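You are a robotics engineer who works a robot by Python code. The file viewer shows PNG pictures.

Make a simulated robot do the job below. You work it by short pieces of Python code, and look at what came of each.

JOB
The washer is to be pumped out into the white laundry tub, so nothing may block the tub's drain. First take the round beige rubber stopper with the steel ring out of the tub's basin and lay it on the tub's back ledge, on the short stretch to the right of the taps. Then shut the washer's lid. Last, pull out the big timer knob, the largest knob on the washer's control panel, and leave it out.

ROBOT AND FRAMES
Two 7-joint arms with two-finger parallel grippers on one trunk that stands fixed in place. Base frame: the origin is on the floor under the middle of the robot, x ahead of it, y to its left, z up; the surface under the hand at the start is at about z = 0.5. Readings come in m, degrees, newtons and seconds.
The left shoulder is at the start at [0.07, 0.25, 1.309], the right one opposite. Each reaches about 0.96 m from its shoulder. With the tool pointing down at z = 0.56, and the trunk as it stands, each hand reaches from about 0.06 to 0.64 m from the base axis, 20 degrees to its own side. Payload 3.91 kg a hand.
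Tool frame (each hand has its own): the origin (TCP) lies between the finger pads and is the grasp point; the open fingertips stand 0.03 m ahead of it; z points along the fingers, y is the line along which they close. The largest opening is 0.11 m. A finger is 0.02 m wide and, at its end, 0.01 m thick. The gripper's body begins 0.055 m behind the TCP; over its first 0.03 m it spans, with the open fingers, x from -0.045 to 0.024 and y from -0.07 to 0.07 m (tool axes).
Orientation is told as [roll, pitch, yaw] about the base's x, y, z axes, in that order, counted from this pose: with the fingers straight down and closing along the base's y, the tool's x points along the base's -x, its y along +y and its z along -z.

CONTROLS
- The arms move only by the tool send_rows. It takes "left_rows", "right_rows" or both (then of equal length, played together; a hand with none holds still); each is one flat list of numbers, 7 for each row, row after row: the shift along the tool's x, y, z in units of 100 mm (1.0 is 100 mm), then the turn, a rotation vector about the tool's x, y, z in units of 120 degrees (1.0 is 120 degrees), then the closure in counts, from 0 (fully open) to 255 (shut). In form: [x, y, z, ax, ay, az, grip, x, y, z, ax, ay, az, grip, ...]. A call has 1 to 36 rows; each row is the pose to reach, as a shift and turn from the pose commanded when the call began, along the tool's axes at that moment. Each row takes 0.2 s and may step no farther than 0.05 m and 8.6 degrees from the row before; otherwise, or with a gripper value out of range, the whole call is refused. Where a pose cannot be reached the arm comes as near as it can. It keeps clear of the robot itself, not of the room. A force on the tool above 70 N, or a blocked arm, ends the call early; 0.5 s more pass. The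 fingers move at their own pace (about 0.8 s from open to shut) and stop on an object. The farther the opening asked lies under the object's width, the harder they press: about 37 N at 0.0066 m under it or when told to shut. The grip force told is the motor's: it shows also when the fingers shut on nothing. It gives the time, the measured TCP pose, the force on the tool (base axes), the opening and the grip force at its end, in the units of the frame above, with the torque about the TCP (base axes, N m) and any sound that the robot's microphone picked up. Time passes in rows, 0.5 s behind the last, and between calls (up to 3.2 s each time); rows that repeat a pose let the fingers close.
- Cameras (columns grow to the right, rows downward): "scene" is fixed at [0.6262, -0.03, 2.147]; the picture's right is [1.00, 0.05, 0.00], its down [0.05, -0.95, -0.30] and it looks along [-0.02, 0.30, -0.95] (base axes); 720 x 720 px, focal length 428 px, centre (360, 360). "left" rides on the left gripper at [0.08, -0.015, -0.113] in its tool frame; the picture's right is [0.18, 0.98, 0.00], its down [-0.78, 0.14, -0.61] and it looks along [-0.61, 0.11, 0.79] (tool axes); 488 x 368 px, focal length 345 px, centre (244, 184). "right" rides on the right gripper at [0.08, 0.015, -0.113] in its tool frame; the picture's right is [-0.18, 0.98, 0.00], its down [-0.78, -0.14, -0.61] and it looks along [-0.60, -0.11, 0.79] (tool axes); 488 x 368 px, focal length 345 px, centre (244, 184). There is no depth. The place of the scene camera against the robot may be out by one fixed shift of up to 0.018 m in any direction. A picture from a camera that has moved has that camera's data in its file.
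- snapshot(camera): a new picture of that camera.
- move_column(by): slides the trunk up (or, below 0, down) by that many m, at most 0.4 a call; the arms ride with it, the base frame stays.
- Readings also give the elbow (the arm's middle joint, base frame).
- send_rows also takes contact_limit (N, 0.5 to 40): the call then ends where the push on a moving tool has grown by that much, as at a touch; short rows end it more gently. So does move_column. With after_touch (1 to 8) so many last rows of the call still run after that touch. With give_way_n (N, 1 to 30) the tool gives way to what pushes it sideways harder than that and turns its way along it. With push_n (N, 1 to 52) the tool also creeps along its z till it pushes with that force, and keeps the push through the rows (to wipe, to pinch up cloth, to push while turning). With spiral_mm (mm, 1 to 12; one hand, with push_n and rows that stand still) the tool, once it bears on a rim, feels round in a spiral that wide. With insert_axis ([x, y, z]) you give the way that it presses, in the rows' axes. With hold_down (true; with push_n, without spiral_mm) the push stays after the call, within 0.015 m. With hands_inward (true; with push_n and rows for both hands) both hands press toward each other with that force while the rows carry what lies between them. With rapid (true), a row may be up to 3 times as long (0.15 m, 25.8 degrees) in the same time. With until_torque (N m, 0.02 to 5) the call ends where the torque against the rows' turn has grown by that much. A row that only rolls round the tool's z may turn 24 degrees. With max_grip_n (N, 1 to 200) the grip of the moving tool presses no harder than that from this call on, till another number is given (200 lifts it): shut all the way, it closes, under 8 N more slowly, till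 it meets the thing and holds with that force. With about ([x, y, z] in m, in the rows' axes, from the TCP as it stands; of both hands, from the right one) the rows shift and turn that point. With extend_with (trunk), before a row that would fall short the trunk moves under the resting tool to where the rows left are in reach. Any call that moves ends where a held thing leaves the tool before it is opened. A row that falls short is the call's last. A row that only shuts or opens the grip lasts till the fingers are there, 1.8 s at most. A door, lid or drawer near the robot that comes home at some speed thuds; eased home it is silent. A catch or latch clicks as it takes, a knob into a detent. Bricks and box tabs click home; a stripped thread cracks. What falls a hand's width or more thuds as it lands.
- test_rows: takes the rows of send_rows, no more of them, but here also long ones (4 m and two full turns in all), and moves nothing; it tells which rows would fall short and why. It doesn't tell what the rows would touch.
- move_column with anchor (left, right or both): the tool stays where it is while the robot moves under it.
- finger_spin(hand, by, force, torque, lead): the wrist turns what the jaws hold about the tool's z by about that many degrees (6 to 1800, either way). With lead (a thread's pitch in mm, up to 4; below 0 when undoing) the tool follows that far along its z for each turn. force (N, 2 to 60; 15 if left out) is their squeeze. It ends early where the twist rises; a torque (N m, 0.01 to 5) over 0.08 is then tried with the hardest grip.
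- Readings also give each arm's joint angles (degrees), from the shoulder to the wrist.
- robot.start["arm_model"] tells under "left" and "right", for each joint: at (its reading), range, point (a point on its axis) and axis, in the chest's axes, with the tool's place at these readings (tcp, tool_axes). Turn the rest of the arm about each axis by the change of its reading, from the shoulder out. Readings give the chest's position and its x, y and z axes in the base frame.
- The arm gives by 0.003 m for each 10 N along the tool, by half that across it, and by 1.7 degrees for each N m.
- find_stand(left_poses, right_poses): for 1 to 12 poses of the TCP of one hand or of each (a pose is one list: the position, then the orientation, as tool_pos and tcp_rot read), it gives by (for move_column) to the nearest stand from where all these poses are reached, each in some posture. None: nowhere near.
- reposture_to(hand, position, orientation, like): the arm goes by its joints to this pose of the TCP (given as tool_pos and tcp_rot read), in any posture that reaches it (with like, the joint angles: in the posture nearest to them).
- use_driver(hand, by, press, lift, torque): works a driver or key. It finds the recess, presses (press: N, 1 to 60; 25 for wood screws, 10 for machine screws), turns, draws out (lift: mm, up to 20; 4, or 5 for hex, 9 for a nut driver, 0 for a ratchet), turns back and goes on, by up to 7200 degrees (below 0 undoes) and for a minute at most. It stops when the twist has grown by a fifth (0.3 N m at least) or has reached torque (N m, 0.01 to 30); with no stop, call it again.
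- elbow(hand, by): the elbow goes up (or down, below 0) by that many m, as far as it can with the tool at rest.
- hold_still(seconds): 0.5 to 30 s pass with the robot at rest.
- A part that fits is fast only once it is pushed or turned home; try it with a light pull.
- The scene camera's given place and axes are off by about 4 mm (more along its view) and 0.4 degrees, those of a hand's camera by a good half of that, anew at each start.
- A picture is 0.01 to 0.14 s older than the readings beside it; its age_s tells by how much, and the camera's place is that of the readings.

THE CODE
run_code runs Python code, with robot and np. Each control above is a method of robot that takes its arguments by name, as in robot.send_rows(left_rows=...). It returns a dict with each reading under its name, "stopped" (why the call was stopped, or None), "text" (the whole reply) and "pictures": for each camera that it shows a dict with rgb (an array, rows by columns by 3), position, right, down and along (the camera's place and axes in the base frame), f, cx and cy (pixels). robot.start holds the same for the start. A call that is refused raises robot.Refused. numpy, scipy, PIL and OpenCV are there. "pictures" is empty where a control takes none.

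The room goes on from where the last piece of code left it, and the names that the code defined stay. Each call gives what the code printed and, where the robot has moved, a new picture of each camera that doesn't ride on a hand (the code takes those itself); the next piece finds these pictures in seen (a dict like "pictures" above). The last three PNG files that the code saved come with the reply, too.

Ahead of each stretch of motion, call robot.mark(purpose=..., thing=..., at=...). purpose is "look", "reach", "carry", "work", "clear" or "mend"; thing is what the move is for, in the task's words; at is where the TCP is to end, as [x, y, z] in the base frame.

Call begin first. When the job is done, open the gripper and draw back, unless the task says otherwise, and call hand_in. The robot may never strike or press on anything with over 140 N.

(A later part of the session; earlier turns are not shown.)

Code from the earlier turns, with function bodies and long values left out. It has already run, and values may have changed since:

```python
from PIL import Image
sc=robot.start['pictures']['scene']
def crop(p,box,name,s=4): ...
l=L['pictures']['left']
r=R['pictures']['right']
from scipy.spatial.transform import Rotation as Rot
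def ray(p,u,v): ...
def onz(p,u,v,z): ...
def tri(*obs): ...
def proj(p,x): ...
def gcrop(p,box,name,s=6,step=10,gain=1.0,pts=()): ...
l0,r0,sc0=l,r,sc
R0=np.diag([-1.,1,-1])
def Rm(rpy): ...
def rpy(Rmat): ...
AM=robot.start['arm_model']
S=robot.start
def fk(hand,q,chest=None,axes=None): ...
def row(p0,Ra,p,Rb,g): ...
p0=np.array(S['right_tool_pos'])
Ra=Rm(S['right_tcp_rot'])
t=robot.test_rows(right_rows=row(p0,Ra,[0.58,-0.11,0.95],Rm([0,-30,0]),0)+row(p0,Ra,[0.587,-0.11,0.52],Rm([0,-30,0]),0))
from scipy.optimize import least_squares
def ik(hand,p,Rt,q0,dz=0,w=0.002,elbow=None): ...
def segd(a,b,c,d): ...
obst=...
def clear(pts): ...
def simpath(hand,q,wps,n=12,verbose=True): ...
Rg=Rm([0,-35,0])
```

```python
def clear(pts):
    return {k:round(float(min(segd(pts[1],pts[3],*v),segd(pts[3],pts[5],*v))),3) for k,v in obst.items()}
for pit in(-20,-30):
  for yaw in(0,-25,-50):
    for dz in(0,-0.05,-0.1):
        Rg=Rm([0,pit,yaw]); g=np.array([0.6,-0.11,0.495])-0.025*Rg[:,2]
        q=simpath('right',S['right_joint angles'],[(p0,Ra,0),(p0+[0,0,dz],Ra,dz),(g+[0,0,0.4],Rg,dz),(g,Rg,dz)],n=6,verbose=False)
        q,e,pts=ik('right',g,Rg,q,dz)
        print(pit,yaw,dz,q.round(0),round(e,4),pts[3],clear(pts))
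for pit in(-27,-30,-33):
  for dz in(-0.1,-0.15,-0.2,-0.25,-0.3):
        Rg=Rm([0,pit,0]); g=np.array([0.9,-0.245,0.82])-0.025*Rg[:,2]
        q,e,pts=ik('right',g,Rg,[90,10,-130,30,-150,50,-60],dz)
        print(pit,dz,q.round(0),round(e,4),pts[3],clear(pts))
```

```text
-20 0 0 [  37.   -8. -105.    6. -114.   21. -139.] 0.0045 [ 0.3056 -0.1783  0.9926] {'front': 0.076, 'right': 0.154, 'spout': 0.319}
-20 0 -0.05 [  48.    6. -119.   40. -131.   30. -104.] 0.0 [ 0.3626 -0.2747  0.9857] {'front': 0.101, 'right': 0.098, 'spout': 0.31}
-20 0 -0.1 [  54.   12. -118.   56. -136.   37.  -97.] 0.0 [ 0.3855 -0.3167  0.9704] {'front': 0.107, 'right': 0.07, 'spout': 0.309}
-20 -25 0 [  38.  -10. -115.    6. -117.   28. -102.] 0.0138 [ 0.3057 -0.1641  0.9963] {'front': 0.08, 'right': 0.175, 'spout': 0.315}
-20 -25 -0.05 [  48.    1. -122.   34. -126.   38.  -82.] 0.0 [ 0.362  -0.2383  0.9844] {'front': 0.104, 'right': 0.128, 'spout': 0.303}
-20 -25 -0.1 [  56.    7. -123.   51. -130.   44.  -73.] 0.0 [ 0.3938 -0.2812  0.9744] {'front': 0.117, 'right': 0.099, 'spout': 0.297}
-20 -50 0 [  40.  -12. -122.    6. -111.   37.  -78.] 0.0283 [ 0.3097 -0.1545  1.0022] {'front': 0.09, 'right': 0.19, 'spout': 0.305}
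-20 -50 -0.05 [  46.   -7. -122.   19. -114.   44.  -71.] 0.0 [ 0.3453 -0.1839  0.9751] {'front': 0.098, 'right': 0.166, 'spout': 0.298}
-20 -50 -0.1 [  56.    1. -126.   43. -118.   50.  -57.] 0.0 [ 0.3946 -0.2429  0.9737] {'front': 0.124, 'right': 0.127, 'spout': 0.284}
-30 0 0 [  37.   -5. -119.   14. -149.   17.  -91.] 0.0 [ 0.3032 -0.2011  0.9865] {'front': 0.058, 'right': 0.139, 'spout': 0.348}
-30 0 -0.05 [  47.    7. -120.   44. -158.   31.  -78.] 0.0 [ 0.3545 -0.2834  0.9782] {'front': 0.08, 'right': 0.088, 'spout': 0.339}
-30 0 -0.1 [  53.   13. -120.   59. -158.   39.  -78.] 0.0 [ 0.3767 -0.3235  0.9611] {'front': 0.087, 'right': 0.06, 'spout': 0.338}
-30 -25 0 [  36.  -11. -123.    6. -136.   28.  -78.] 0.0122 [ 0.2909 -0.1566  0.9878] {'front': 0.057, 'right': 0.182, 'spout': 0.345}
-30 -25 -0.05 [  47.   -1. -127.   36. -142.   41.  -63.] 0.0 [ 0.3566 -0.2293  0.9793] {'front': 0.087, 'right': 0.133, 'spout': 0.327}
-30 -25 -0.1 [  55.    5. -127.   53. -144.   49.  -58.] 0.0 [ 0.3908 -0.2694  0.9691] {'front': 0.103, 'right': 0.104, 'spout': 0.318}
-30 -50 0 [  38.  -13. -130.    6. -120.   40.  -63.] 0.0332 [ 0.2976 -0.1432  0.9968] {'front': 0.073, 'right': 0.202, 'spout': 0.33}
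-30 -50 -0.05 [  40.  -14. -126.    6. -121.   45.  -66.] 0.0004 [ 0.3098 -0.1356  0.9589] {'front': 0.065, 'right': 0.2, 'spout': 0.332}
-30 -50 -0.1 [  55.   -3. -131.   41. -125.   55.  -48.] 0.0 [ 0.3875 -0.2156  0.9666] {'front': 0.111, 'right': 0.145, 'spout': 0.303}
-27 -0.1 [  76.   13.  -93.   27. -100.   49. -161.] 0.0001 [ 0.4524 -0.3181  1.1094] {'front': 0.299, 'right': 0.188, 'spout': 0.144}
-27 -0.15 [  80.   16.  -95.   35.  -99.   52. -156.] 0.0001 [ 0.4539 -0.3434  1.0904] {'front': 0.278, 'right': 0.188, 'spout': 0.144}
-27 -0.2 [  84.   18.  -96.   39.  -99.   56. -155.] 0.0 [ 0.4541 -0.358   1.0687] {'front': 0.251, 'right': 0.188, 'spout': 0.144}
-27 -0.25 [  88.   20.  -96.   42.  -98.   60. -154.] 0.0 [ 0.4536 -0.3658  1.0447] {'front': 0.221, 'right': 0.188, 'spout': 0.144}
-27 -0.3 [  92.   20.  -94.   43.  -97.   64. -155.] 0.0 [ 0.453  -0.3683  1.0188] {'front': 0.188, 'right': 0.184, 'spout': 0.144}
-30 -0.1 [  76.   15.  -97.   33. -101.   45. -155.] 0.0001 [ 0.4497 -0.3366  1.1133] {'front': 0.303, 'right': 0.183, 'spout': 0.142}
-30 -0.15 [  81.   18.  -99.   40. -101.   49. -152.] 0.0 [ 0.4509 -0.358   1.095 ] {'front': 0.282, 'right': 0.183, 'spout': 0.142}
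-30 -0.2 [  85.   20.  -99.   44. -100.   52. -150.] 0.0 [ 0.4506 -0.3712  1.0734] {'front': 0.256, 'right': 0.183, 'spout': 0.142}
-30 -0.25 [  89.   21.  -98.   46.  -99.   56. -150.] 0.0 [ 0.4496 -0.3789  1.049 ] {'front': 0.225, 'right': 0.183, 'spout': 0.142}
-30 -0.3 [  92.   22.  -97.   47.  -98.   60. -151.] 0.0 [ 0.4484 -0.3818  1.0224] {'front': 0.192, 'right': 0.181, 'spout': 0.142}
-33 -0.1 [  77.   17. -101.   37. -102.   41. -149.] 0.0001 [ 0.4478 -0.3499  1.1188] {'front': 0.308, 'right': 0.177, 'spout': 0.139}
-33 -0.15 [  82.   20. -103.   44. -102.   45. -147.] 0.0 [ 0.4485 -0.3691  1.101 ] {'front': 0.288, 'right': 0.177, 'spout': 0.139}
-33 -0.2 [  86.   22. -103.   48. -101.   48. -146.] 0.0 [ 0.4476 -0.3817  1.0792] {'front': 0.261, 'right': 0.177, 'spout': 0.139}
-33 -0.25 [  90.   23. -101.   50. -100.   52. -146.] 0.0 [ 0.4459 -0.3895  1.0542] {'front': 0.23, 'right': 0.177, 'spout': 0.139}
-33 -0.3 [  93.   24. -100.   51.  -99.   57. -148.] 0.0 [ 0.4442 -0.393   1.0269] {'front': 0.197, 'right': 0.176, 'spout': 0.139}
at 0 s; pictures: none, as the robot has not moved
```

```python
from scipy.ndimage import gaussian_filter1d
ST=dict(S)
GR={'left':0,'right':0}
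def upd(res,show=True):
    for k,v in res.items():
        if k not in('pictures',): ST[k]=v
    if show: print(res['text'])
    return res
def pose(h): return np.array(ST[h+'_tool_pos'],float),Rm(ST[h+'_tcp_rot'])
def g_of(w): return float(np.clip(255*(1-w/0.11),0,255))
def plan(h,wps,vmax=0.045,wmax=7.5,ramp=3,rnd=0.03,start=None,n=None):
    """wps: (pos,R,grip). Rounded corners, eased ends."""
    p0,Ra=pose(h) if start is None else start
    P=[p0];V=[np.zeros(3)];G=[GR[h]]
    for p,Rb,g in wps:
        P.append(np.array(p,float));V.append(Rot.from_matrix(Ra.T@Rb).as_rotvec(degrees=True));G.append(G[-1] if g is None else g)
    X=np.c_[np.array(P),np.array(V),np.array(G)]
    c=np.maximum(np.maximum(np.linalg.norm(np.diff(X[:,:3],axis=0),axis=1)/vmax,np.linalg.norm(np.diff(X[:,3:6],axis=0),axis=1)/wmax),1e-3)
    T=np.r_[0,np.cumsum(c)];N=600;tt=np.linspace(0,T[-1],N)
    Y=np.stack([np.interp(tt,T,X[:,i]) for i in range(7)],1)
    if len(wps)>1 and rnd>0:
        sg=min(rnd/vmax/T[-1]*N*0.5,N/8)
        Z=np.r_[2*Y[0]-Y[:0:-1],Y,2*Y[-1]-Y[-2::-1]]
        Y=gaussian_filter1d(Z,sg,axis=0)[N-1:2*N-1]
    if n is None: n=int(np.ceil(T[-1]))
    while True:
        k=np.arange(n)+1;v=np.minimum(1,np.minimum(k/(ramp+1),(n+1-k)/(ramp+1)))
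        if v.sum()>=T[-1]-1e-9:break
        n+=1
    s=np.cumsum(v)/v.sum()*T[-1]
    W=np.stack([np.interp(s,tt,Y[:,i]) for i in range(7)],1)
    rows=np.c_[(W[:,:3]-p0)@Ra*10,W[:,3:6]/120,np.clip(np.round(W[:,6]),0,255)]
    return rows
def go(h,wps,test=True,show=True,kw={},**a):
    rows=plan(h,wps,**a);fl=[float(x) for x in rows.ravel()]
    print('rows',len(rows))
    if test:
        t=robot.test_rows(**{h+'_rows':fl})['text']
        if 'every row is in reach' not in t: print('NOT MOVED:',t);return None
    res=robot.send_rows(**{h+'_rows':fl},**kw);GR[h]=rows[-1,6]
    return upd(res,show)
def snap(h): return robot.snapshot(camera=h)['pictures'][h]
Rg=Rm([0,-30,-25])
robot.mark(purpose='reach',thing='rubber stopper',at=[0.59,-0.105,0.52])
upd(robot.move_column(by=-0.1),False)
go('right',[([0.54,-0.07,0.97],Rg,0)])
r1=snap('right');l1=snap('left')
gcrop(r1,(0,0,488,280),'a.png',3,step=20,gain=1.3)
gcrop(l1,(0,0,488,280),'b.png',3,step=20,gain=1.3)
```

```text
rows 14
clock: 5.6
left_tool_pos: [0.4116, 0.5423, 1.4078]
left_tcp_rot: [0.0, 0.0, -0.1]
left_contact_force: [0.5, -0.1, -0.3]
left_moment: [0.03, 0.02, -0.05]
left_grip_width: 0.11
left_grip_force: 0.0
left_joint angles: [124.8, -8.8, 70.2, 85.7, 54.3, 113.7, 89.1]
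left_elbow: [0.3945, 0.2062, 1.4416]
right_tool_pos: [0.541, -0.0715, 0.9698]
right_tcp_rot: [0.4, -29.9, -25.2]
right_contact_force: [0.2, 0.2, 0.0]
right_moment: [-0.01, -0.02, -0.04]
right_grip_width: 0.11
right_grip_force: 0.1
right_joint angles: [108.3, 17.4, -121.4, 115.7, -111.7, 75.8, -52.3]
right_elbow: [0.4402, -0.3506, 1.3213]
right joints allow a turn about the tool's z of: [250.0, -120.0]
trunk travel left (down, up): [-0.644, 0.296]
chest position: [0.0041, 0.0001, 1.2084]
chest axes: [[1.0, 0.0, -0.0039], [0.0, 1.0, -0.0006], [0.0039, 0.0006, 1.0]]
at 6 s; pictures: scene, a.png, b.png
```

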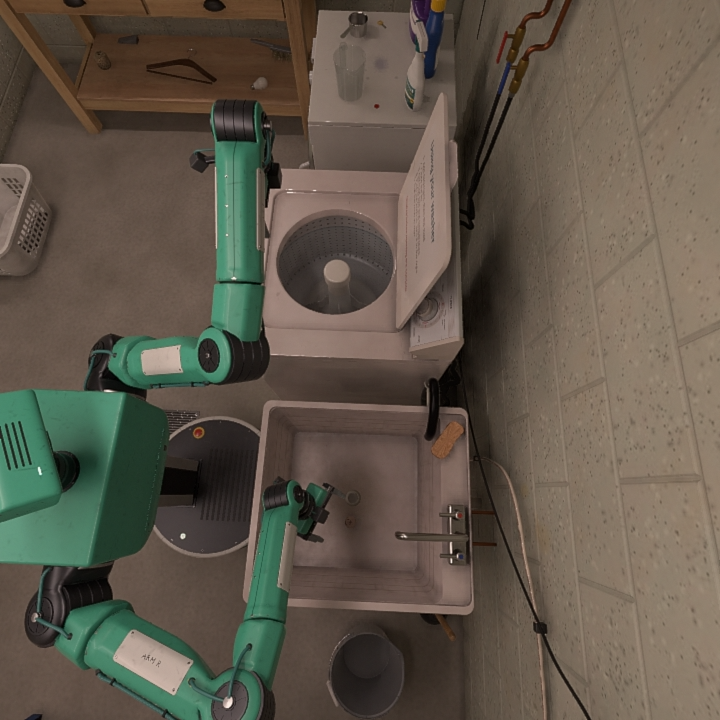

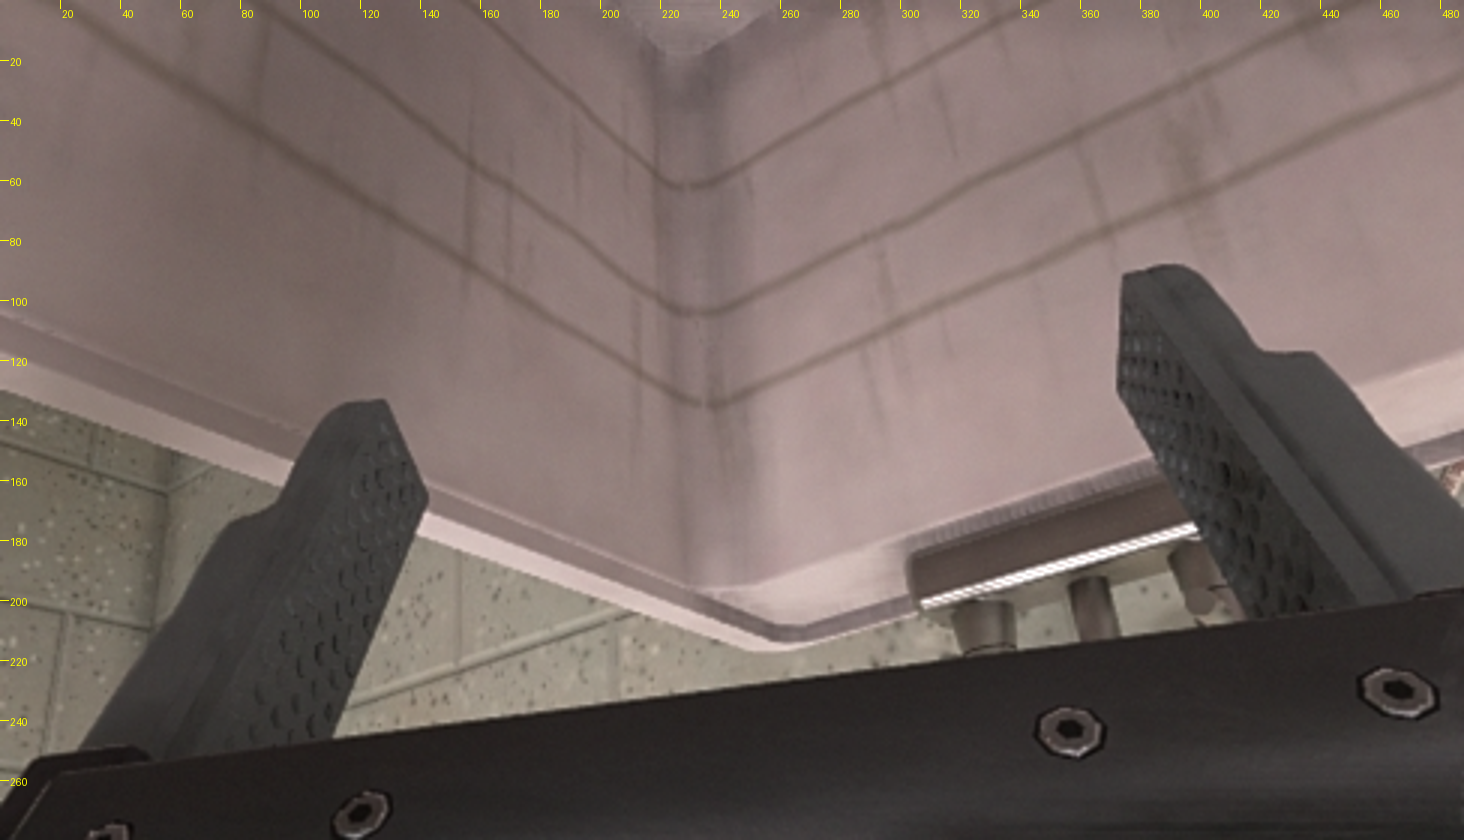

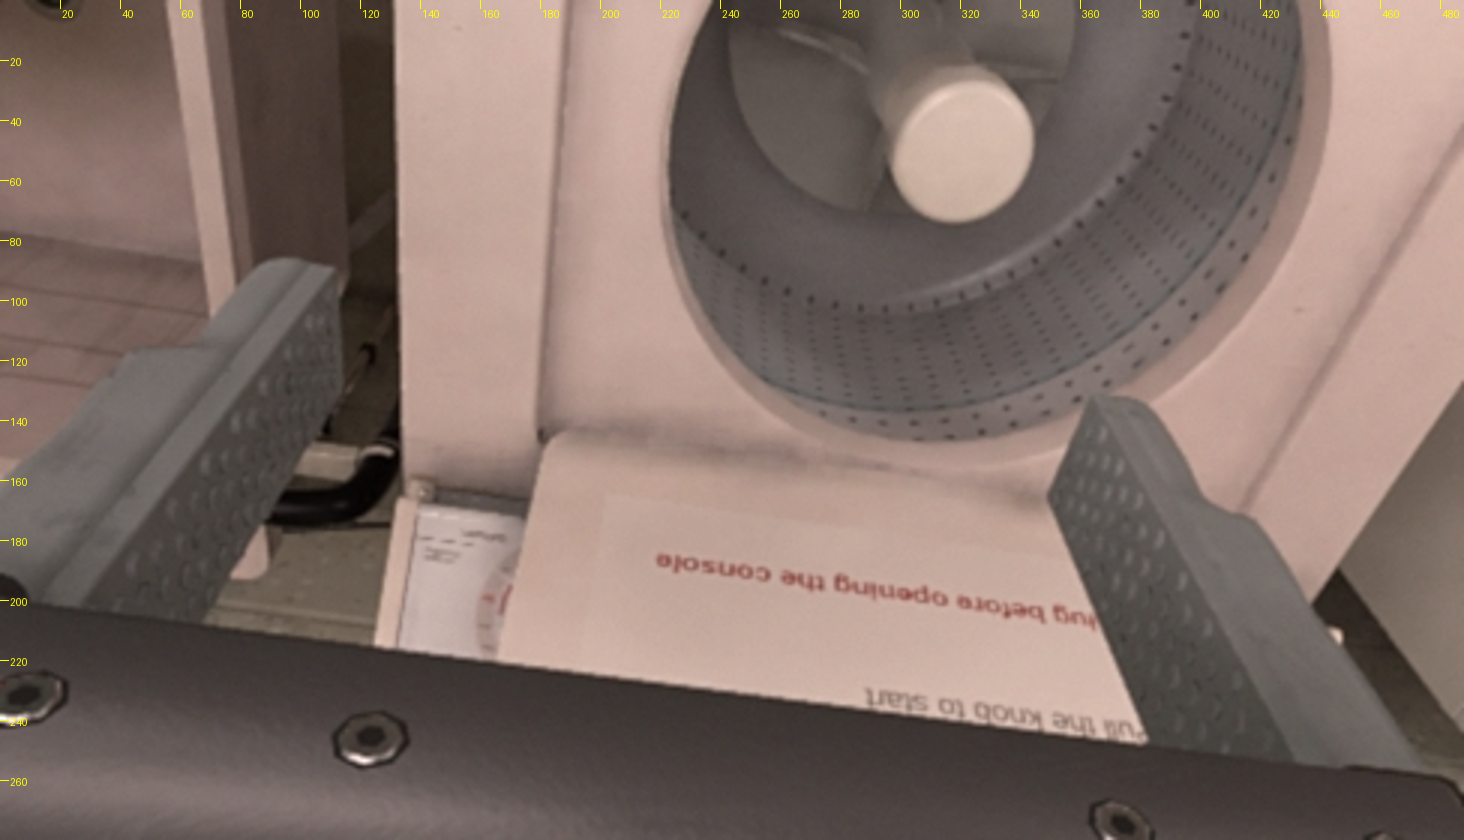

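```python
print('ledge front R',tri((r1,231,195.5),(r0,143,143)))
print('inner rim top corner',tri((r1,262,213.5),(r0,152,167)))
print('floor corner',tri((r1,226,19),(r0,172,86)))
print('faucet base front R bottom',tri((r1,304,184.5),(r0,181.5,146.5)))
print('line3 corner',tri((r1,235,134.5),(r0,155,123)))
print('line1 corner',tri((r1,229,62),(r0,165.5,99.5)))
q=simpath('right',ST['right_joint angles'],[(pose('right')[0],Rg,-0.1),([0.55,-0.085,0.61],Rg,-0.1),([0.59,-0.105,0.52],Rg,-0.1)])
gcrop(r1,(210,150,420,225),'a.png',7,step=10,gain=1.3)
gcrop(r0,(130,125,250,185),'b.png',12,step=10,gain=1.3)
```

```text
ledge front R (array([ 0.8477, -0.2814,  0.8365]), [0.0045, 0.0045])
inner rim top corner (array([ 0.9199, -0.2746,  0.8527]), [0.0015, 0.0015])
floor corner (array([ 0.8234, -0.2445,  0.5146]), [0.0028, 0.0028])
faucet base front R bottom (array([ 0.8752, -0.1757,  0.8436]), [0.0008, 0.0008])
line3 corner (array([ 0.8432, -0.2636,  0.7375]), [0.0017, 0.0017])
line1 corner (array([ 0.832 , -0.2535,  0.6017]), [0.0022, 0.0022])
[ 0.55  -0.085  0.61 ] -0.1 [  70.    6. -137.   79. -139.   58.  -44.] 0.0 elbow [ 0.4415 -0.2789  1.061 ] {'front': 0.13, 'right': 0.161, 'spout': 0.287}
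[ 0.59  -0.105  0.52 ] -0.1 [  59.    2. -138.   54. -137.   45.  -52.] 0.0 elbow [ 0.4065 -0.2491  0.991 ] {'front': 0.119, 'right': 0.125, 'spout': 0.304}
at 6 s; pictures: a.png, b.png
```

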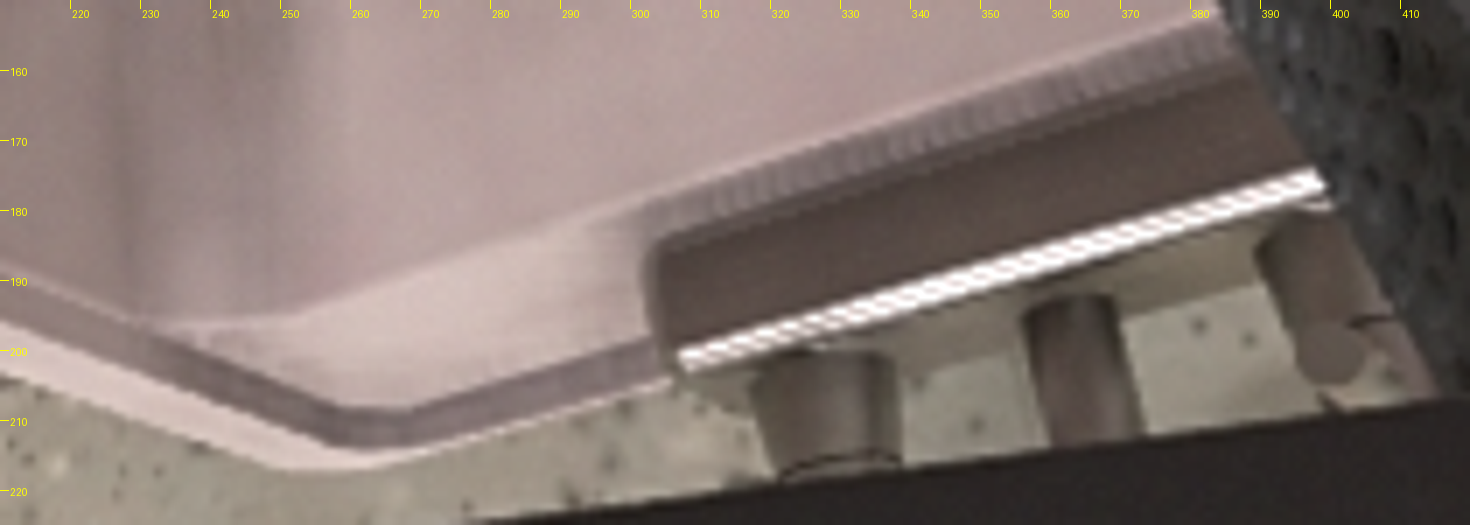

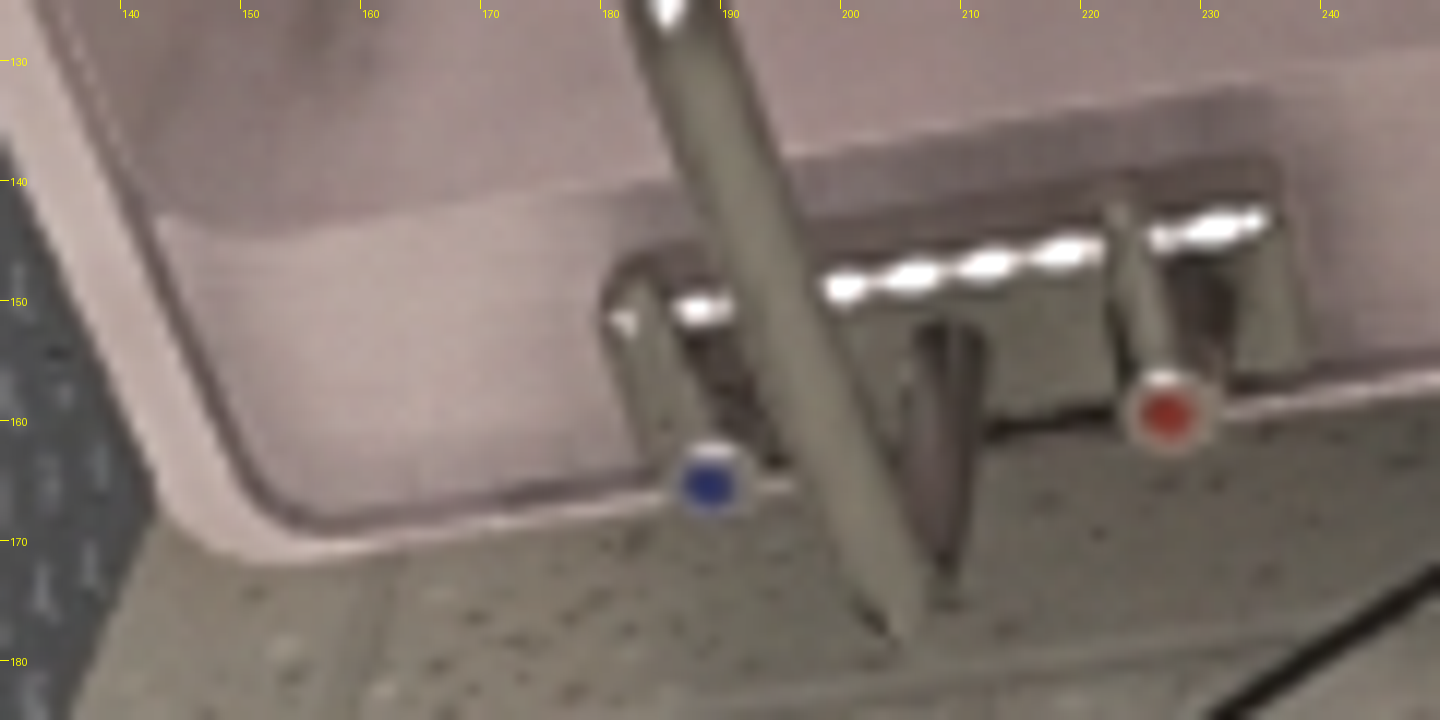

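```python
print(onz(r0,193.5,4,0.52),onz(sc,350.5,522,0.52))
go('right',[([0.535,-0.078,0.625],Rg,g_of(0.075))])
r2=snap('right')
gcrop(r2,(0,0,488,280),'a.png',3,step=20,gain=1.3)
```

```text
[ 0.5925 -0.1015  0.52  ] [ 0.5967 -0.1196  0.52  ]
rows 11
clock: 8.2
left_tool_pos: [0.4116, 0.5426, 1.4077]
left_tcp_rot: [-0.1, 0.0, -0.1]
left_contact_force: [0.0, 0.1, -0.1]
left_moment: [0.01, 0.0, 0.01]
left_grip_width: 0.11
left_grip_force: 0.1
left_joint angles: [124.8, -8.9, 70.2, 85.7, 54.3, 113.7, 89.1]
left_elbow: [0.3931, 0.2086, 1.4445]
right_tool_pos: [0.536, -0.0784, 0.6253]
right_tcp_rot: [-0.4, -30.5, -24.9]
right_contact_force: [0.1, 0.0, -0.6]
right_moment: [0.01, -0.01, 0.02]
right_grip_width: 0.075
right_grip_force: 0.2
right_joint angles: [68.6, 9.2, -130.9, 83.4, -143.1, 64.8, -45.8]
right_elbow: [0.4373, -0.2991, 1.0521]
right joints allow a turn about the tool's z of: [240.0, -130.0]
trunk travel left (down, up): [-0.644, 0.296]
chest position: [0.0042, 0.0004, 1.2087]
chest axes: [[1.0, 0.0, -0.004], [0.0, 1.0, -0.0008], [0.004, 0.0008, 1.0]]
at 8 s; pictures: scene, a.png
```

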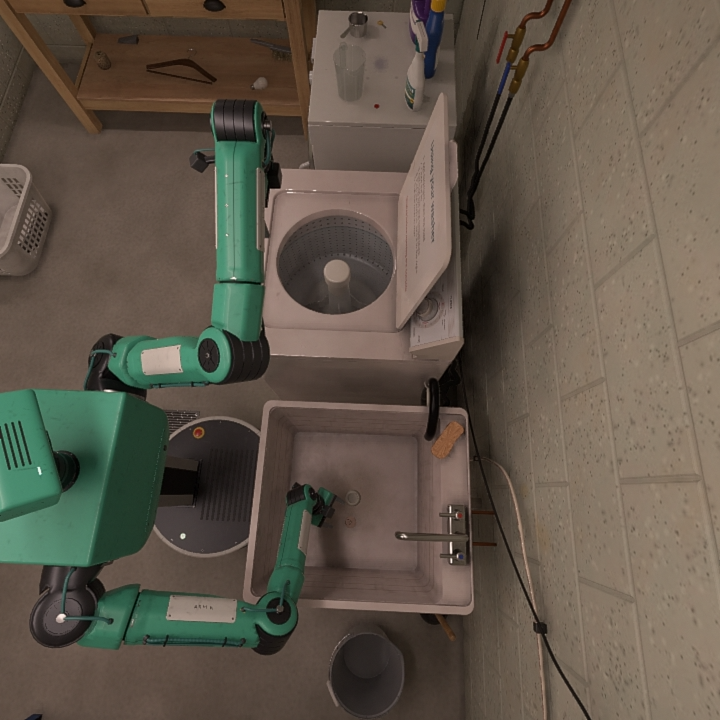

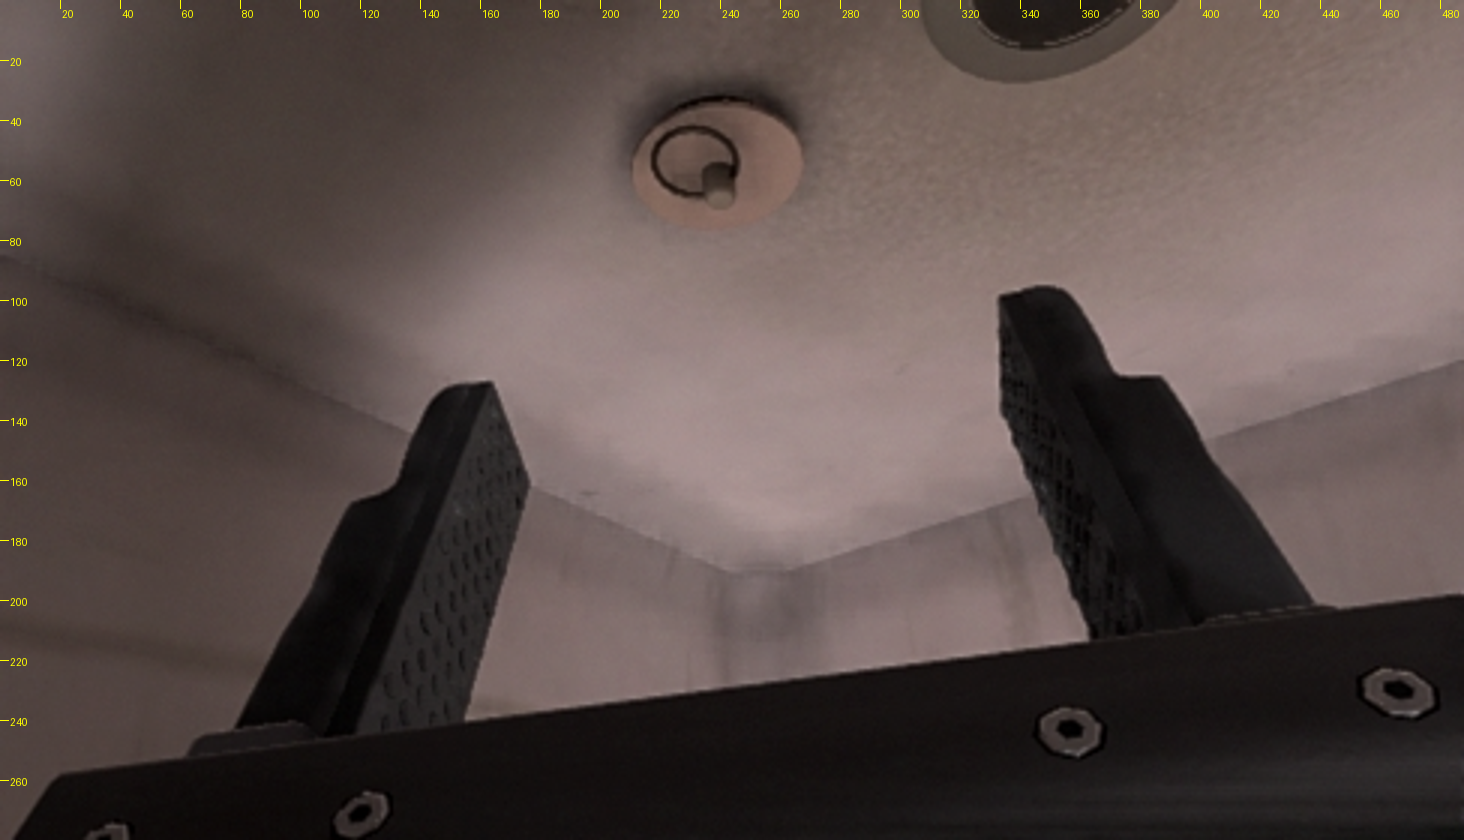

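```python
gcrop(r2,(195,15,285,90),'a.png',12,step=10,gain=1.8)
gcrop(r0,(175,0,240,25),'b.png',16,step=5,gain=1.6)
print('stopper',tri((r2,239,55.5),(r0,193.5,4)))
print('floor corner',tri((r2,253,190.5),(r1,226,19)), tri((r2,253,190.5),(r0,172,86)))
for z in(0.50,0.51,0.52,0.53):
    a=onz(r2,210.7,57,z);b=onz(r2,267.5,53,z);c=onz(r2,240,34,z);d=onz(r2,238,76.5,z)
    print(z,(a+b)/2,np.linalg.norm(a-b),(c+d)/2,np.linalg.norm(c-d))
p,Rr=pose('right')
for x in(-.01,.01):
  for y in(-.0375,.0375): print(x,y,proj(r2,p+Rr@[x,y,0.03]))
```

```text
stopper (array([ 0.5937, -0.1061,  0.5054]), [0.0024, 0.0024])
floor corner (array([ 0.8324, -0.2515,  0.5024]), [0.0016, 0.0016]) (array([ 0.8274, -0.2455,  0.5051]), [0.0011, 0.0011])
0.5 [ 0.5975 -0.111   0.5   ] 0.04134961430873821 [ 0.599  -0.1122  0.5   ] 0.042999846251677486
0.51 [ 0.5881 -0.1054  0.51  ] 0.03905368902785325 [ 0.5895 -0.1066  0.51  ] 0.04061229232321129
0.52 [ 0.5787 -0.0998  0.52  ] 0.03675776374696829 [ 0.58   -0.1009  0.52  ] 0.038224738394745016
0.53 [ 0.5692 -0.0942  0.53  ] 0.03446183846608335 [ 0.5705 -0.0952  0.53  ] 0.03583718446627873
-0.01 -0.0375 [173.2436 167.0262]
-0.01 0.0375 [324.1825 144.1131]
0.01 -0.0375 [160.2728 132.4667]
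0.01 0.0375 [322.4513 105.8638]
at 8 s; pictures: a.png, b.png
```

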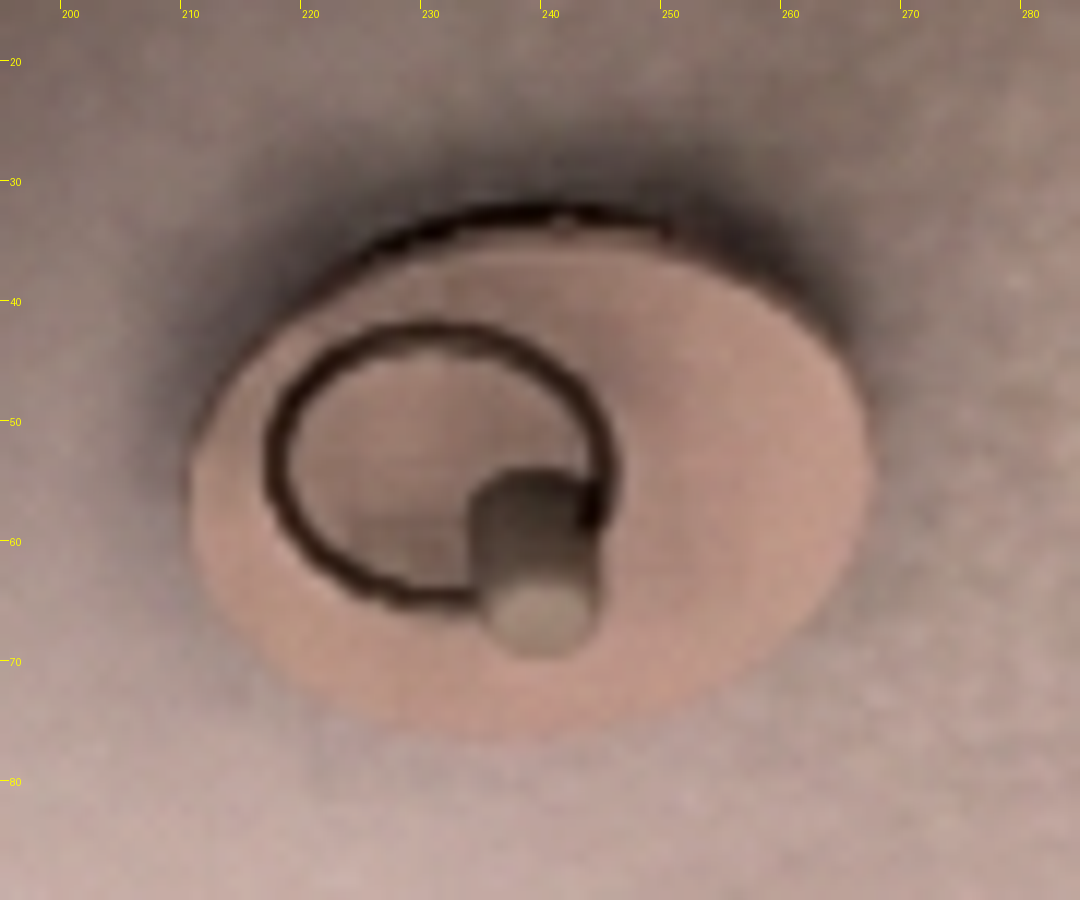

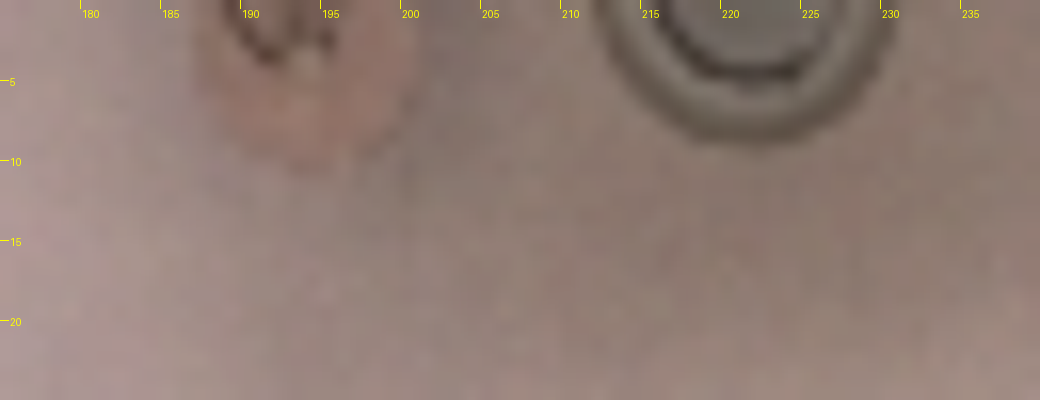

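```python
def mosaic(items,name):
    ims=[]
    for p,box,s,gain in items:
        gcrop(p,box,'/tmp/t.png',s,step=10,gain=gain);ims.append(Image.open('/tmp/t.png').copy())
    W=sum(i.width for i in ims);H=max(i.height for i in ims);o=Image.new('RGB',(W,H));x=0
    for i in ims:o.paste(i,(x,0));x+=i.width
    o.save(name)
mosaic([(r2,(135,115,195,180),8,2),(r2,(315,85,375,150),8,2),(r1,(100,120,160,185),8,1.5),(r1,(355,78,415,143),8,1.5)],'a.png')
mosaic([(l1,(70,78,130,143),8,1.3),(l1,(335,120,395,185),8,1.3)],'b.png')
```

```text
at 8 s; pictures: a.png, t.png, b.png
```

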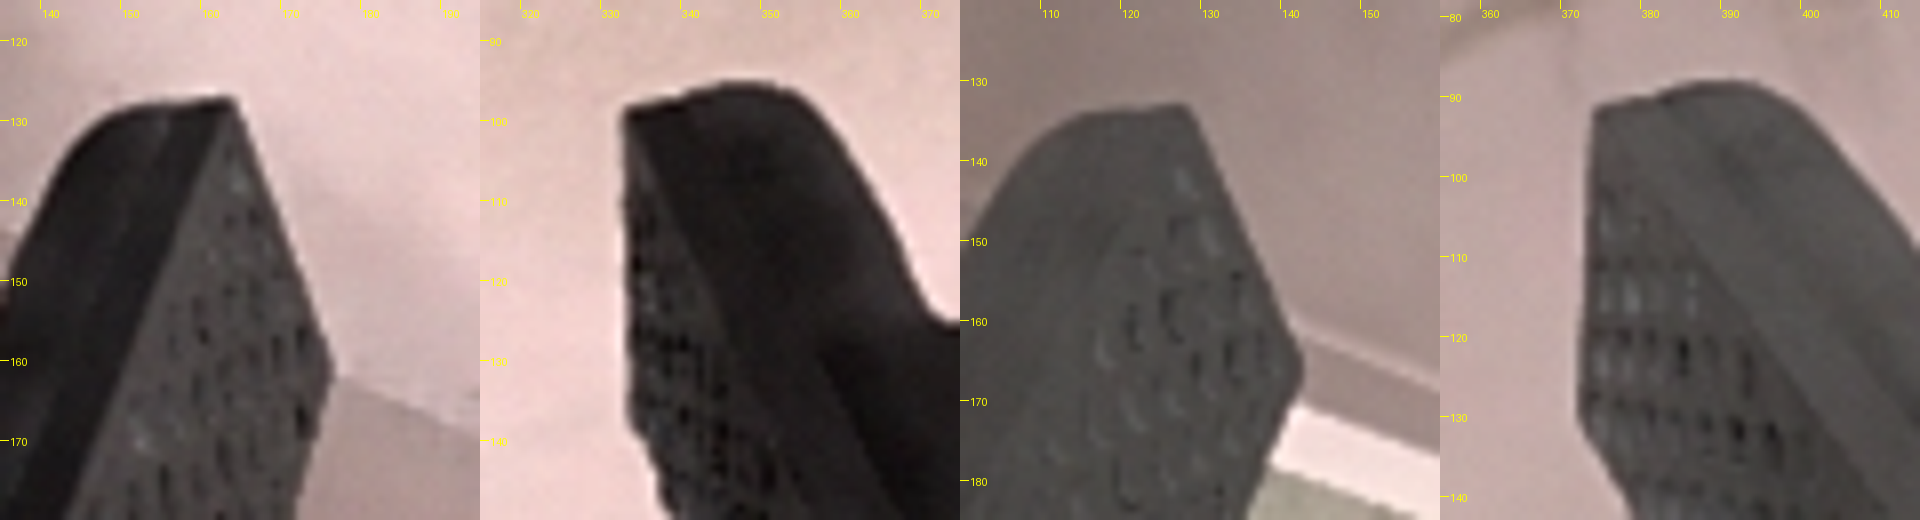

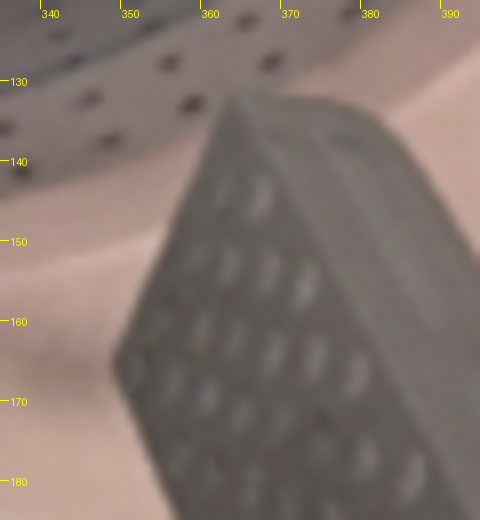

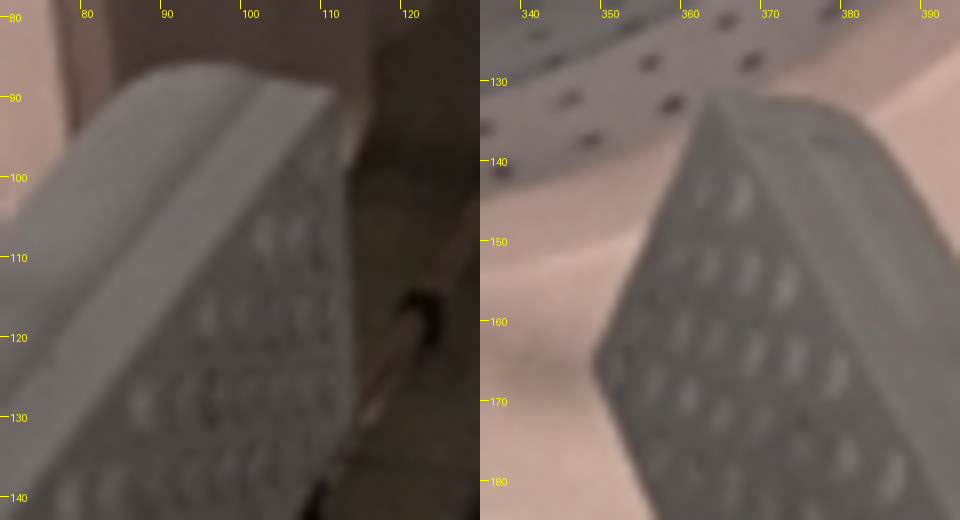

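```python
p,Rr=pose('right')
def intool(pic,p,Rr):
    return dict(position=Rr.T@(pic['position']-p),right=Rr.T@pic['right'],down=Rr.T@pic['down'],along=Rr.T@pic['along'],f=pic['f'],cx=pic['cx'],cy=pic['cy'])
cR=intool(r2,p,Rr);print(cR)
cL=intool(snap('left'),*pose('left'));print(cL)
obsR=[(-1,-.0375,176.8,161.5),(1,-.0375,164.2,126.8),(-1,.0375,333.3,136.8),(1,.0375,332.7,98.3),(-1,-.055,143.3,166),(1,-.055,128.5,132.5),(-1,.055,372,130),(1,.055,374,91)]
obsL=[(-1,-.055,114.5,129),(1,-.055,112,89),(-1,.055,349,165.5),(1,.055,363.5,131)]
for c,obs in((cR,obsR),(cL,obsL)):
    def f(x): return np.concatenate([proj(c,[sx*x[3]+x[0],y+x[1],0.03+x[2]])-[u,v] for sx,y,u,v in obs])
    s=least_squares(f,[0,0,0,0.01]);print(s.x,s.fun.round(1))
```

```text
{'position': array([ 0.0816,  0.0153, -0.1118]), 'right': array([-0.1787,  0.9839,  0.0009]), 'down': array([-0.7766, -0.1405, -0.6142]), 'along': array([-0.6041, -0.1106,  0.7891]), 'f': 345.0, 'cx': 244.0, 'cy': 184.0}
{'position': array([ 0.0805, -0.0149, -0.115 ]), 'right': array([ 0.1783,  0.984 , -0.0006]), 'down': array([-0.7757,  0.1403, -0.6153]), 'along': array([-0.6054,  0.1102,  0.7883]), 'f': 345.0, 'cx': 244.0, 'cy': 184.0}
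[ 0.0044  0.0039 -0.0025  0.0096] [ 0.3 -0.8  0.5 -0.5  0.  -0.1 -0.4  0.1 -0.4  0.  -0.4 -0.2  0.1  0.8  0.2  0.5]
[ 0.0054 -0.0033 -0.0085  0.0095] [-0.1  0.1  0.1  0.1 -0.4 -0.3  0.4  0. ]
at 8 s; pictures: none, as the robot has not moved
```

```python
tipR=np.array([0.0038,0.0038,0.027])
stp=np.array([0.591,-0.1073,0.508])
tgt=stp-Rg@(tipR+[0,0,0.025])
print(tgt)
go('right',[(tgt,Rg,g_of(0.065))],vmax=0.03,ramp=2)
r3=snap('right')
gcrop(r3,(130,40,370,200),'a.png',6,step=10,gain=1.8)
print(intool(r3,*pose('right')))
```

```text
[ 0.5688 -0.1011  0.5549]
rows 5
clock: 9.5
left_tool_pos: [0.4116, 0.5424, 1.4077]
left_tcp_rot: [0.0, 0.0, -0.1]
left_contact_force: [0.0, 0.1, -0.6]
left_moment: [0.0, -0.02, 0.01]
left_grip_width: 0.11
left_grip_force: 0.0
left_joint angles: [124.8, -8.9, 70.2, 85.8, 54.3, 113.7, 89.1]
left_elbow: [0.3931, 0.2086, 1.4445]
right_tool_pos: [0.5687, -0.1004, 0.5555]
right_tcp_rot: [0.3, -29.8, -25.0]
right_contact_force: [0.6, -0.4, -1.1]
right_moment: [0.0, -0.01, 0.01]
right_grip_width: 0.065
right_grip_force: 0.0
right_joint angles: [61.7, 7.4, -131.8, 67.1, -143.9, 53.8, -50.4]
right_elbow: [0.4124, -0.2896, 1.0069]
right joints allow a turn about the tool's z of: [240.0, -130.0]
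trunk travel left (down, up): [-0.644, 0.296]
chest position: [0.0041, 0.0002, 1.2088]
chest axes: [[1.0, 0.0, -0.0039], [0.0, 1.0, -0.0006], [0.0039, 0.0006, 1.0]]
{'position': array([ 0.0815,  0.0159, -0.1125]), 'right': array([-0.178 ,  0.984 ,  0.0006]), 'down': array([-0.7754, -0.1399, -0.6158]), 'along': array([-0.6058, -0.1101,  0.7879]), 'f': 345.0, 'cx': 244.0, 'cy': 184.0}
at 10 s; pictures: scene, a.png
```

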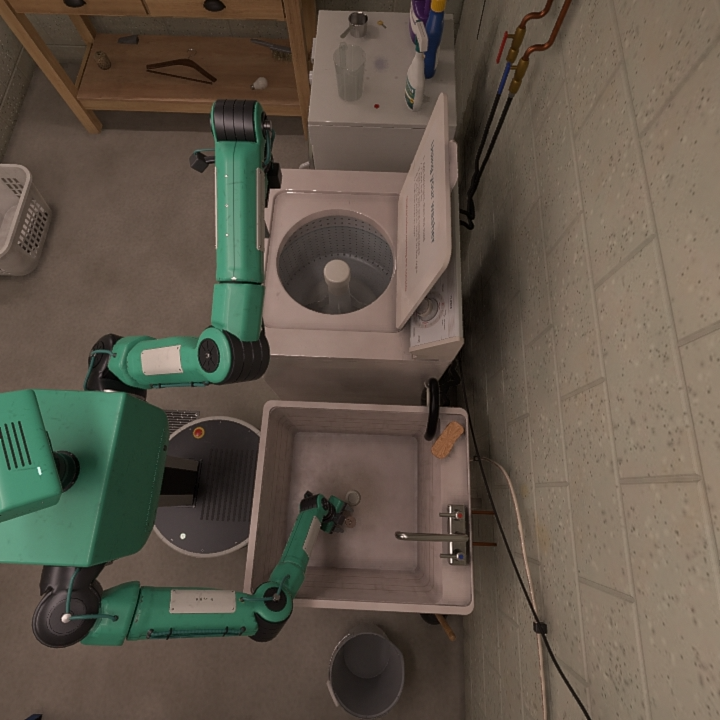

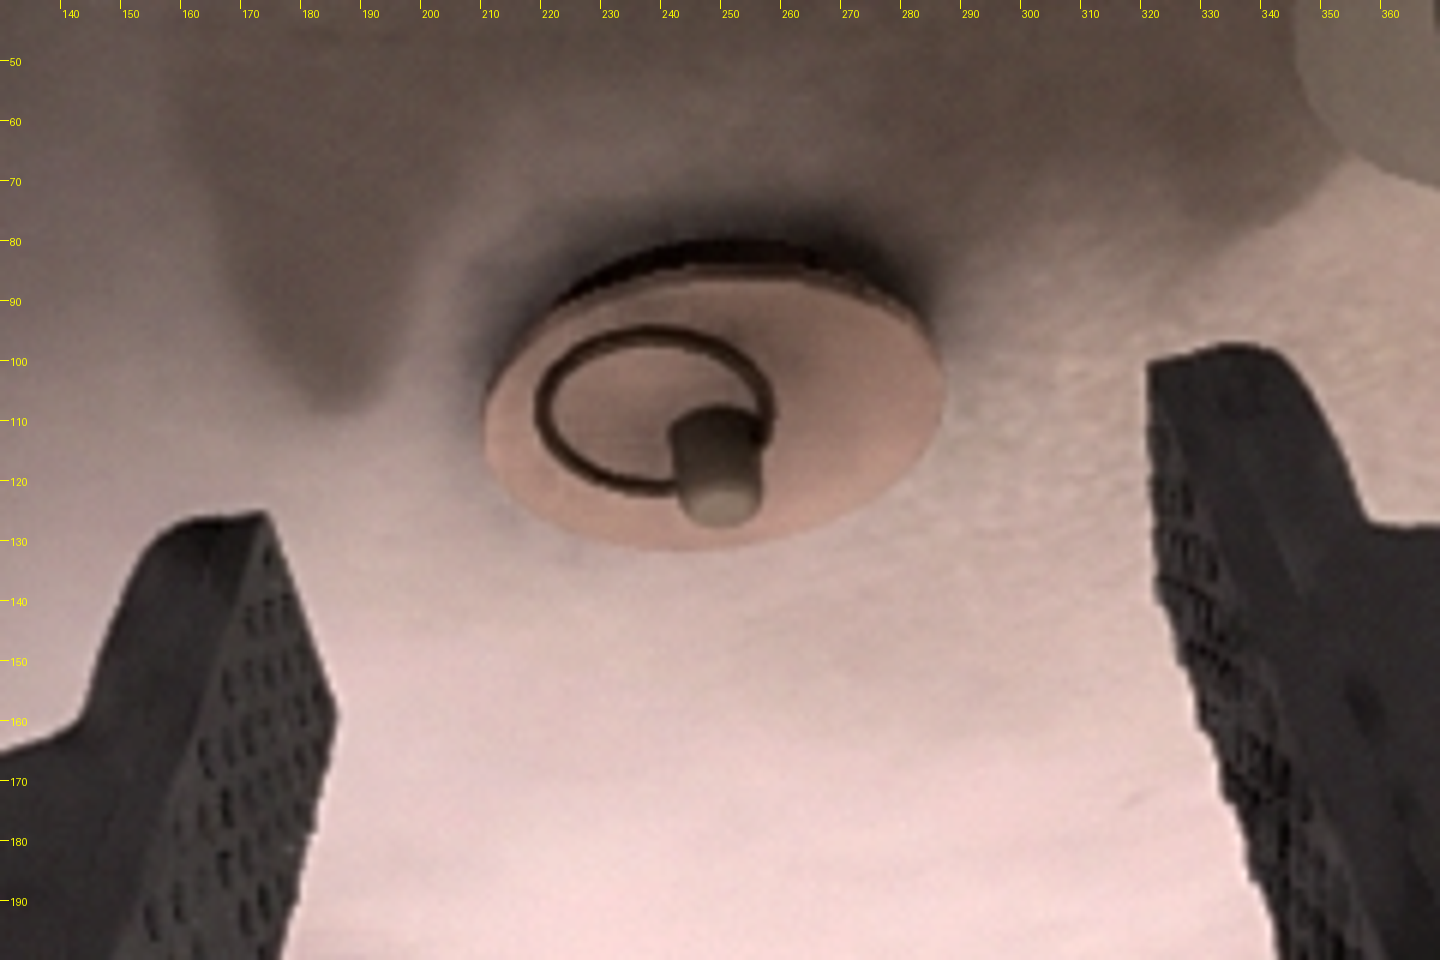

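```python
print('post top',tri((r2,240,66.5),(r3,250,123.5)))
print('ring',tri((r2,231.5,54),(r3,239,108.5)))
for z in(0.50,0.505,0.51,0.515):
    a=onz(r2,210.7,57,z);b=onz(r2,268,53.5,z);c=onz(r3,210.5,112,z);d=onz(r3,287.5,106,z)
    print(z,(a+b)/2,np.linalg.norm(a-b).round(4),(c+d)/2,np.linalg.norm(c-d).round(4))
for z in(0.49,0.495,0.5):
    print('bottom edge',onz(r2,240,32,z),onz(r3,252,80,z))
print('spot',tri((r2,196,164),(r3,319,173)))
# drain flange outer edge
gcrop(r3,(330,0,488,110),'a.png',6,step=10,gain=1.8)
gcrop(r2,(290,0,420,60),'b.png',6,step=10,gain=1.8)
```

```text
post top (array([ 0.5878, -0.1049,  0.5202]), [0.0004, 0.0004])
ring (array([ 0.5781, -0.1046,  0.5167]), [0.0005, 0.0005])
0.5 [ 0.5979 -0.111   0.5   ] 0.0418 [ 0.6029 -0.1124  0.5   ] 0.0435
0.505 [ 0.5931 -0.1082  0.505 ] 0.0406 [ 0.5966 -0.1088  0.505 ] 0.0415
0.51 [ 0.5884 -0.1054  0.51  ] 0.0394 [ 0.5903 -0.1053  0.51  ] 0.0396
0.515 [ 0.5837 -0.1026  0.515 ] 0.0383 [ 0.5839 -0.1018  0.515 ] 0.0377
bottom edge [ 0.5889 -0.1033  0.49  ] [ 0.5941 -0.1036  0.49  ]
bottom edge [ 0.5846 -0.1008  0.495 ] [ 0.5886 -0.1007  0.495 ]
bottom edge [ 0.5804 -0.0984  0.5   ] [ 0.5832 -0.0979  0.5   ]
spot (array([ 0.4642, -0.0395,  0.6334]), [0.0219, 0.0219])
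at 10 s; pictures: a.png, b.png
```

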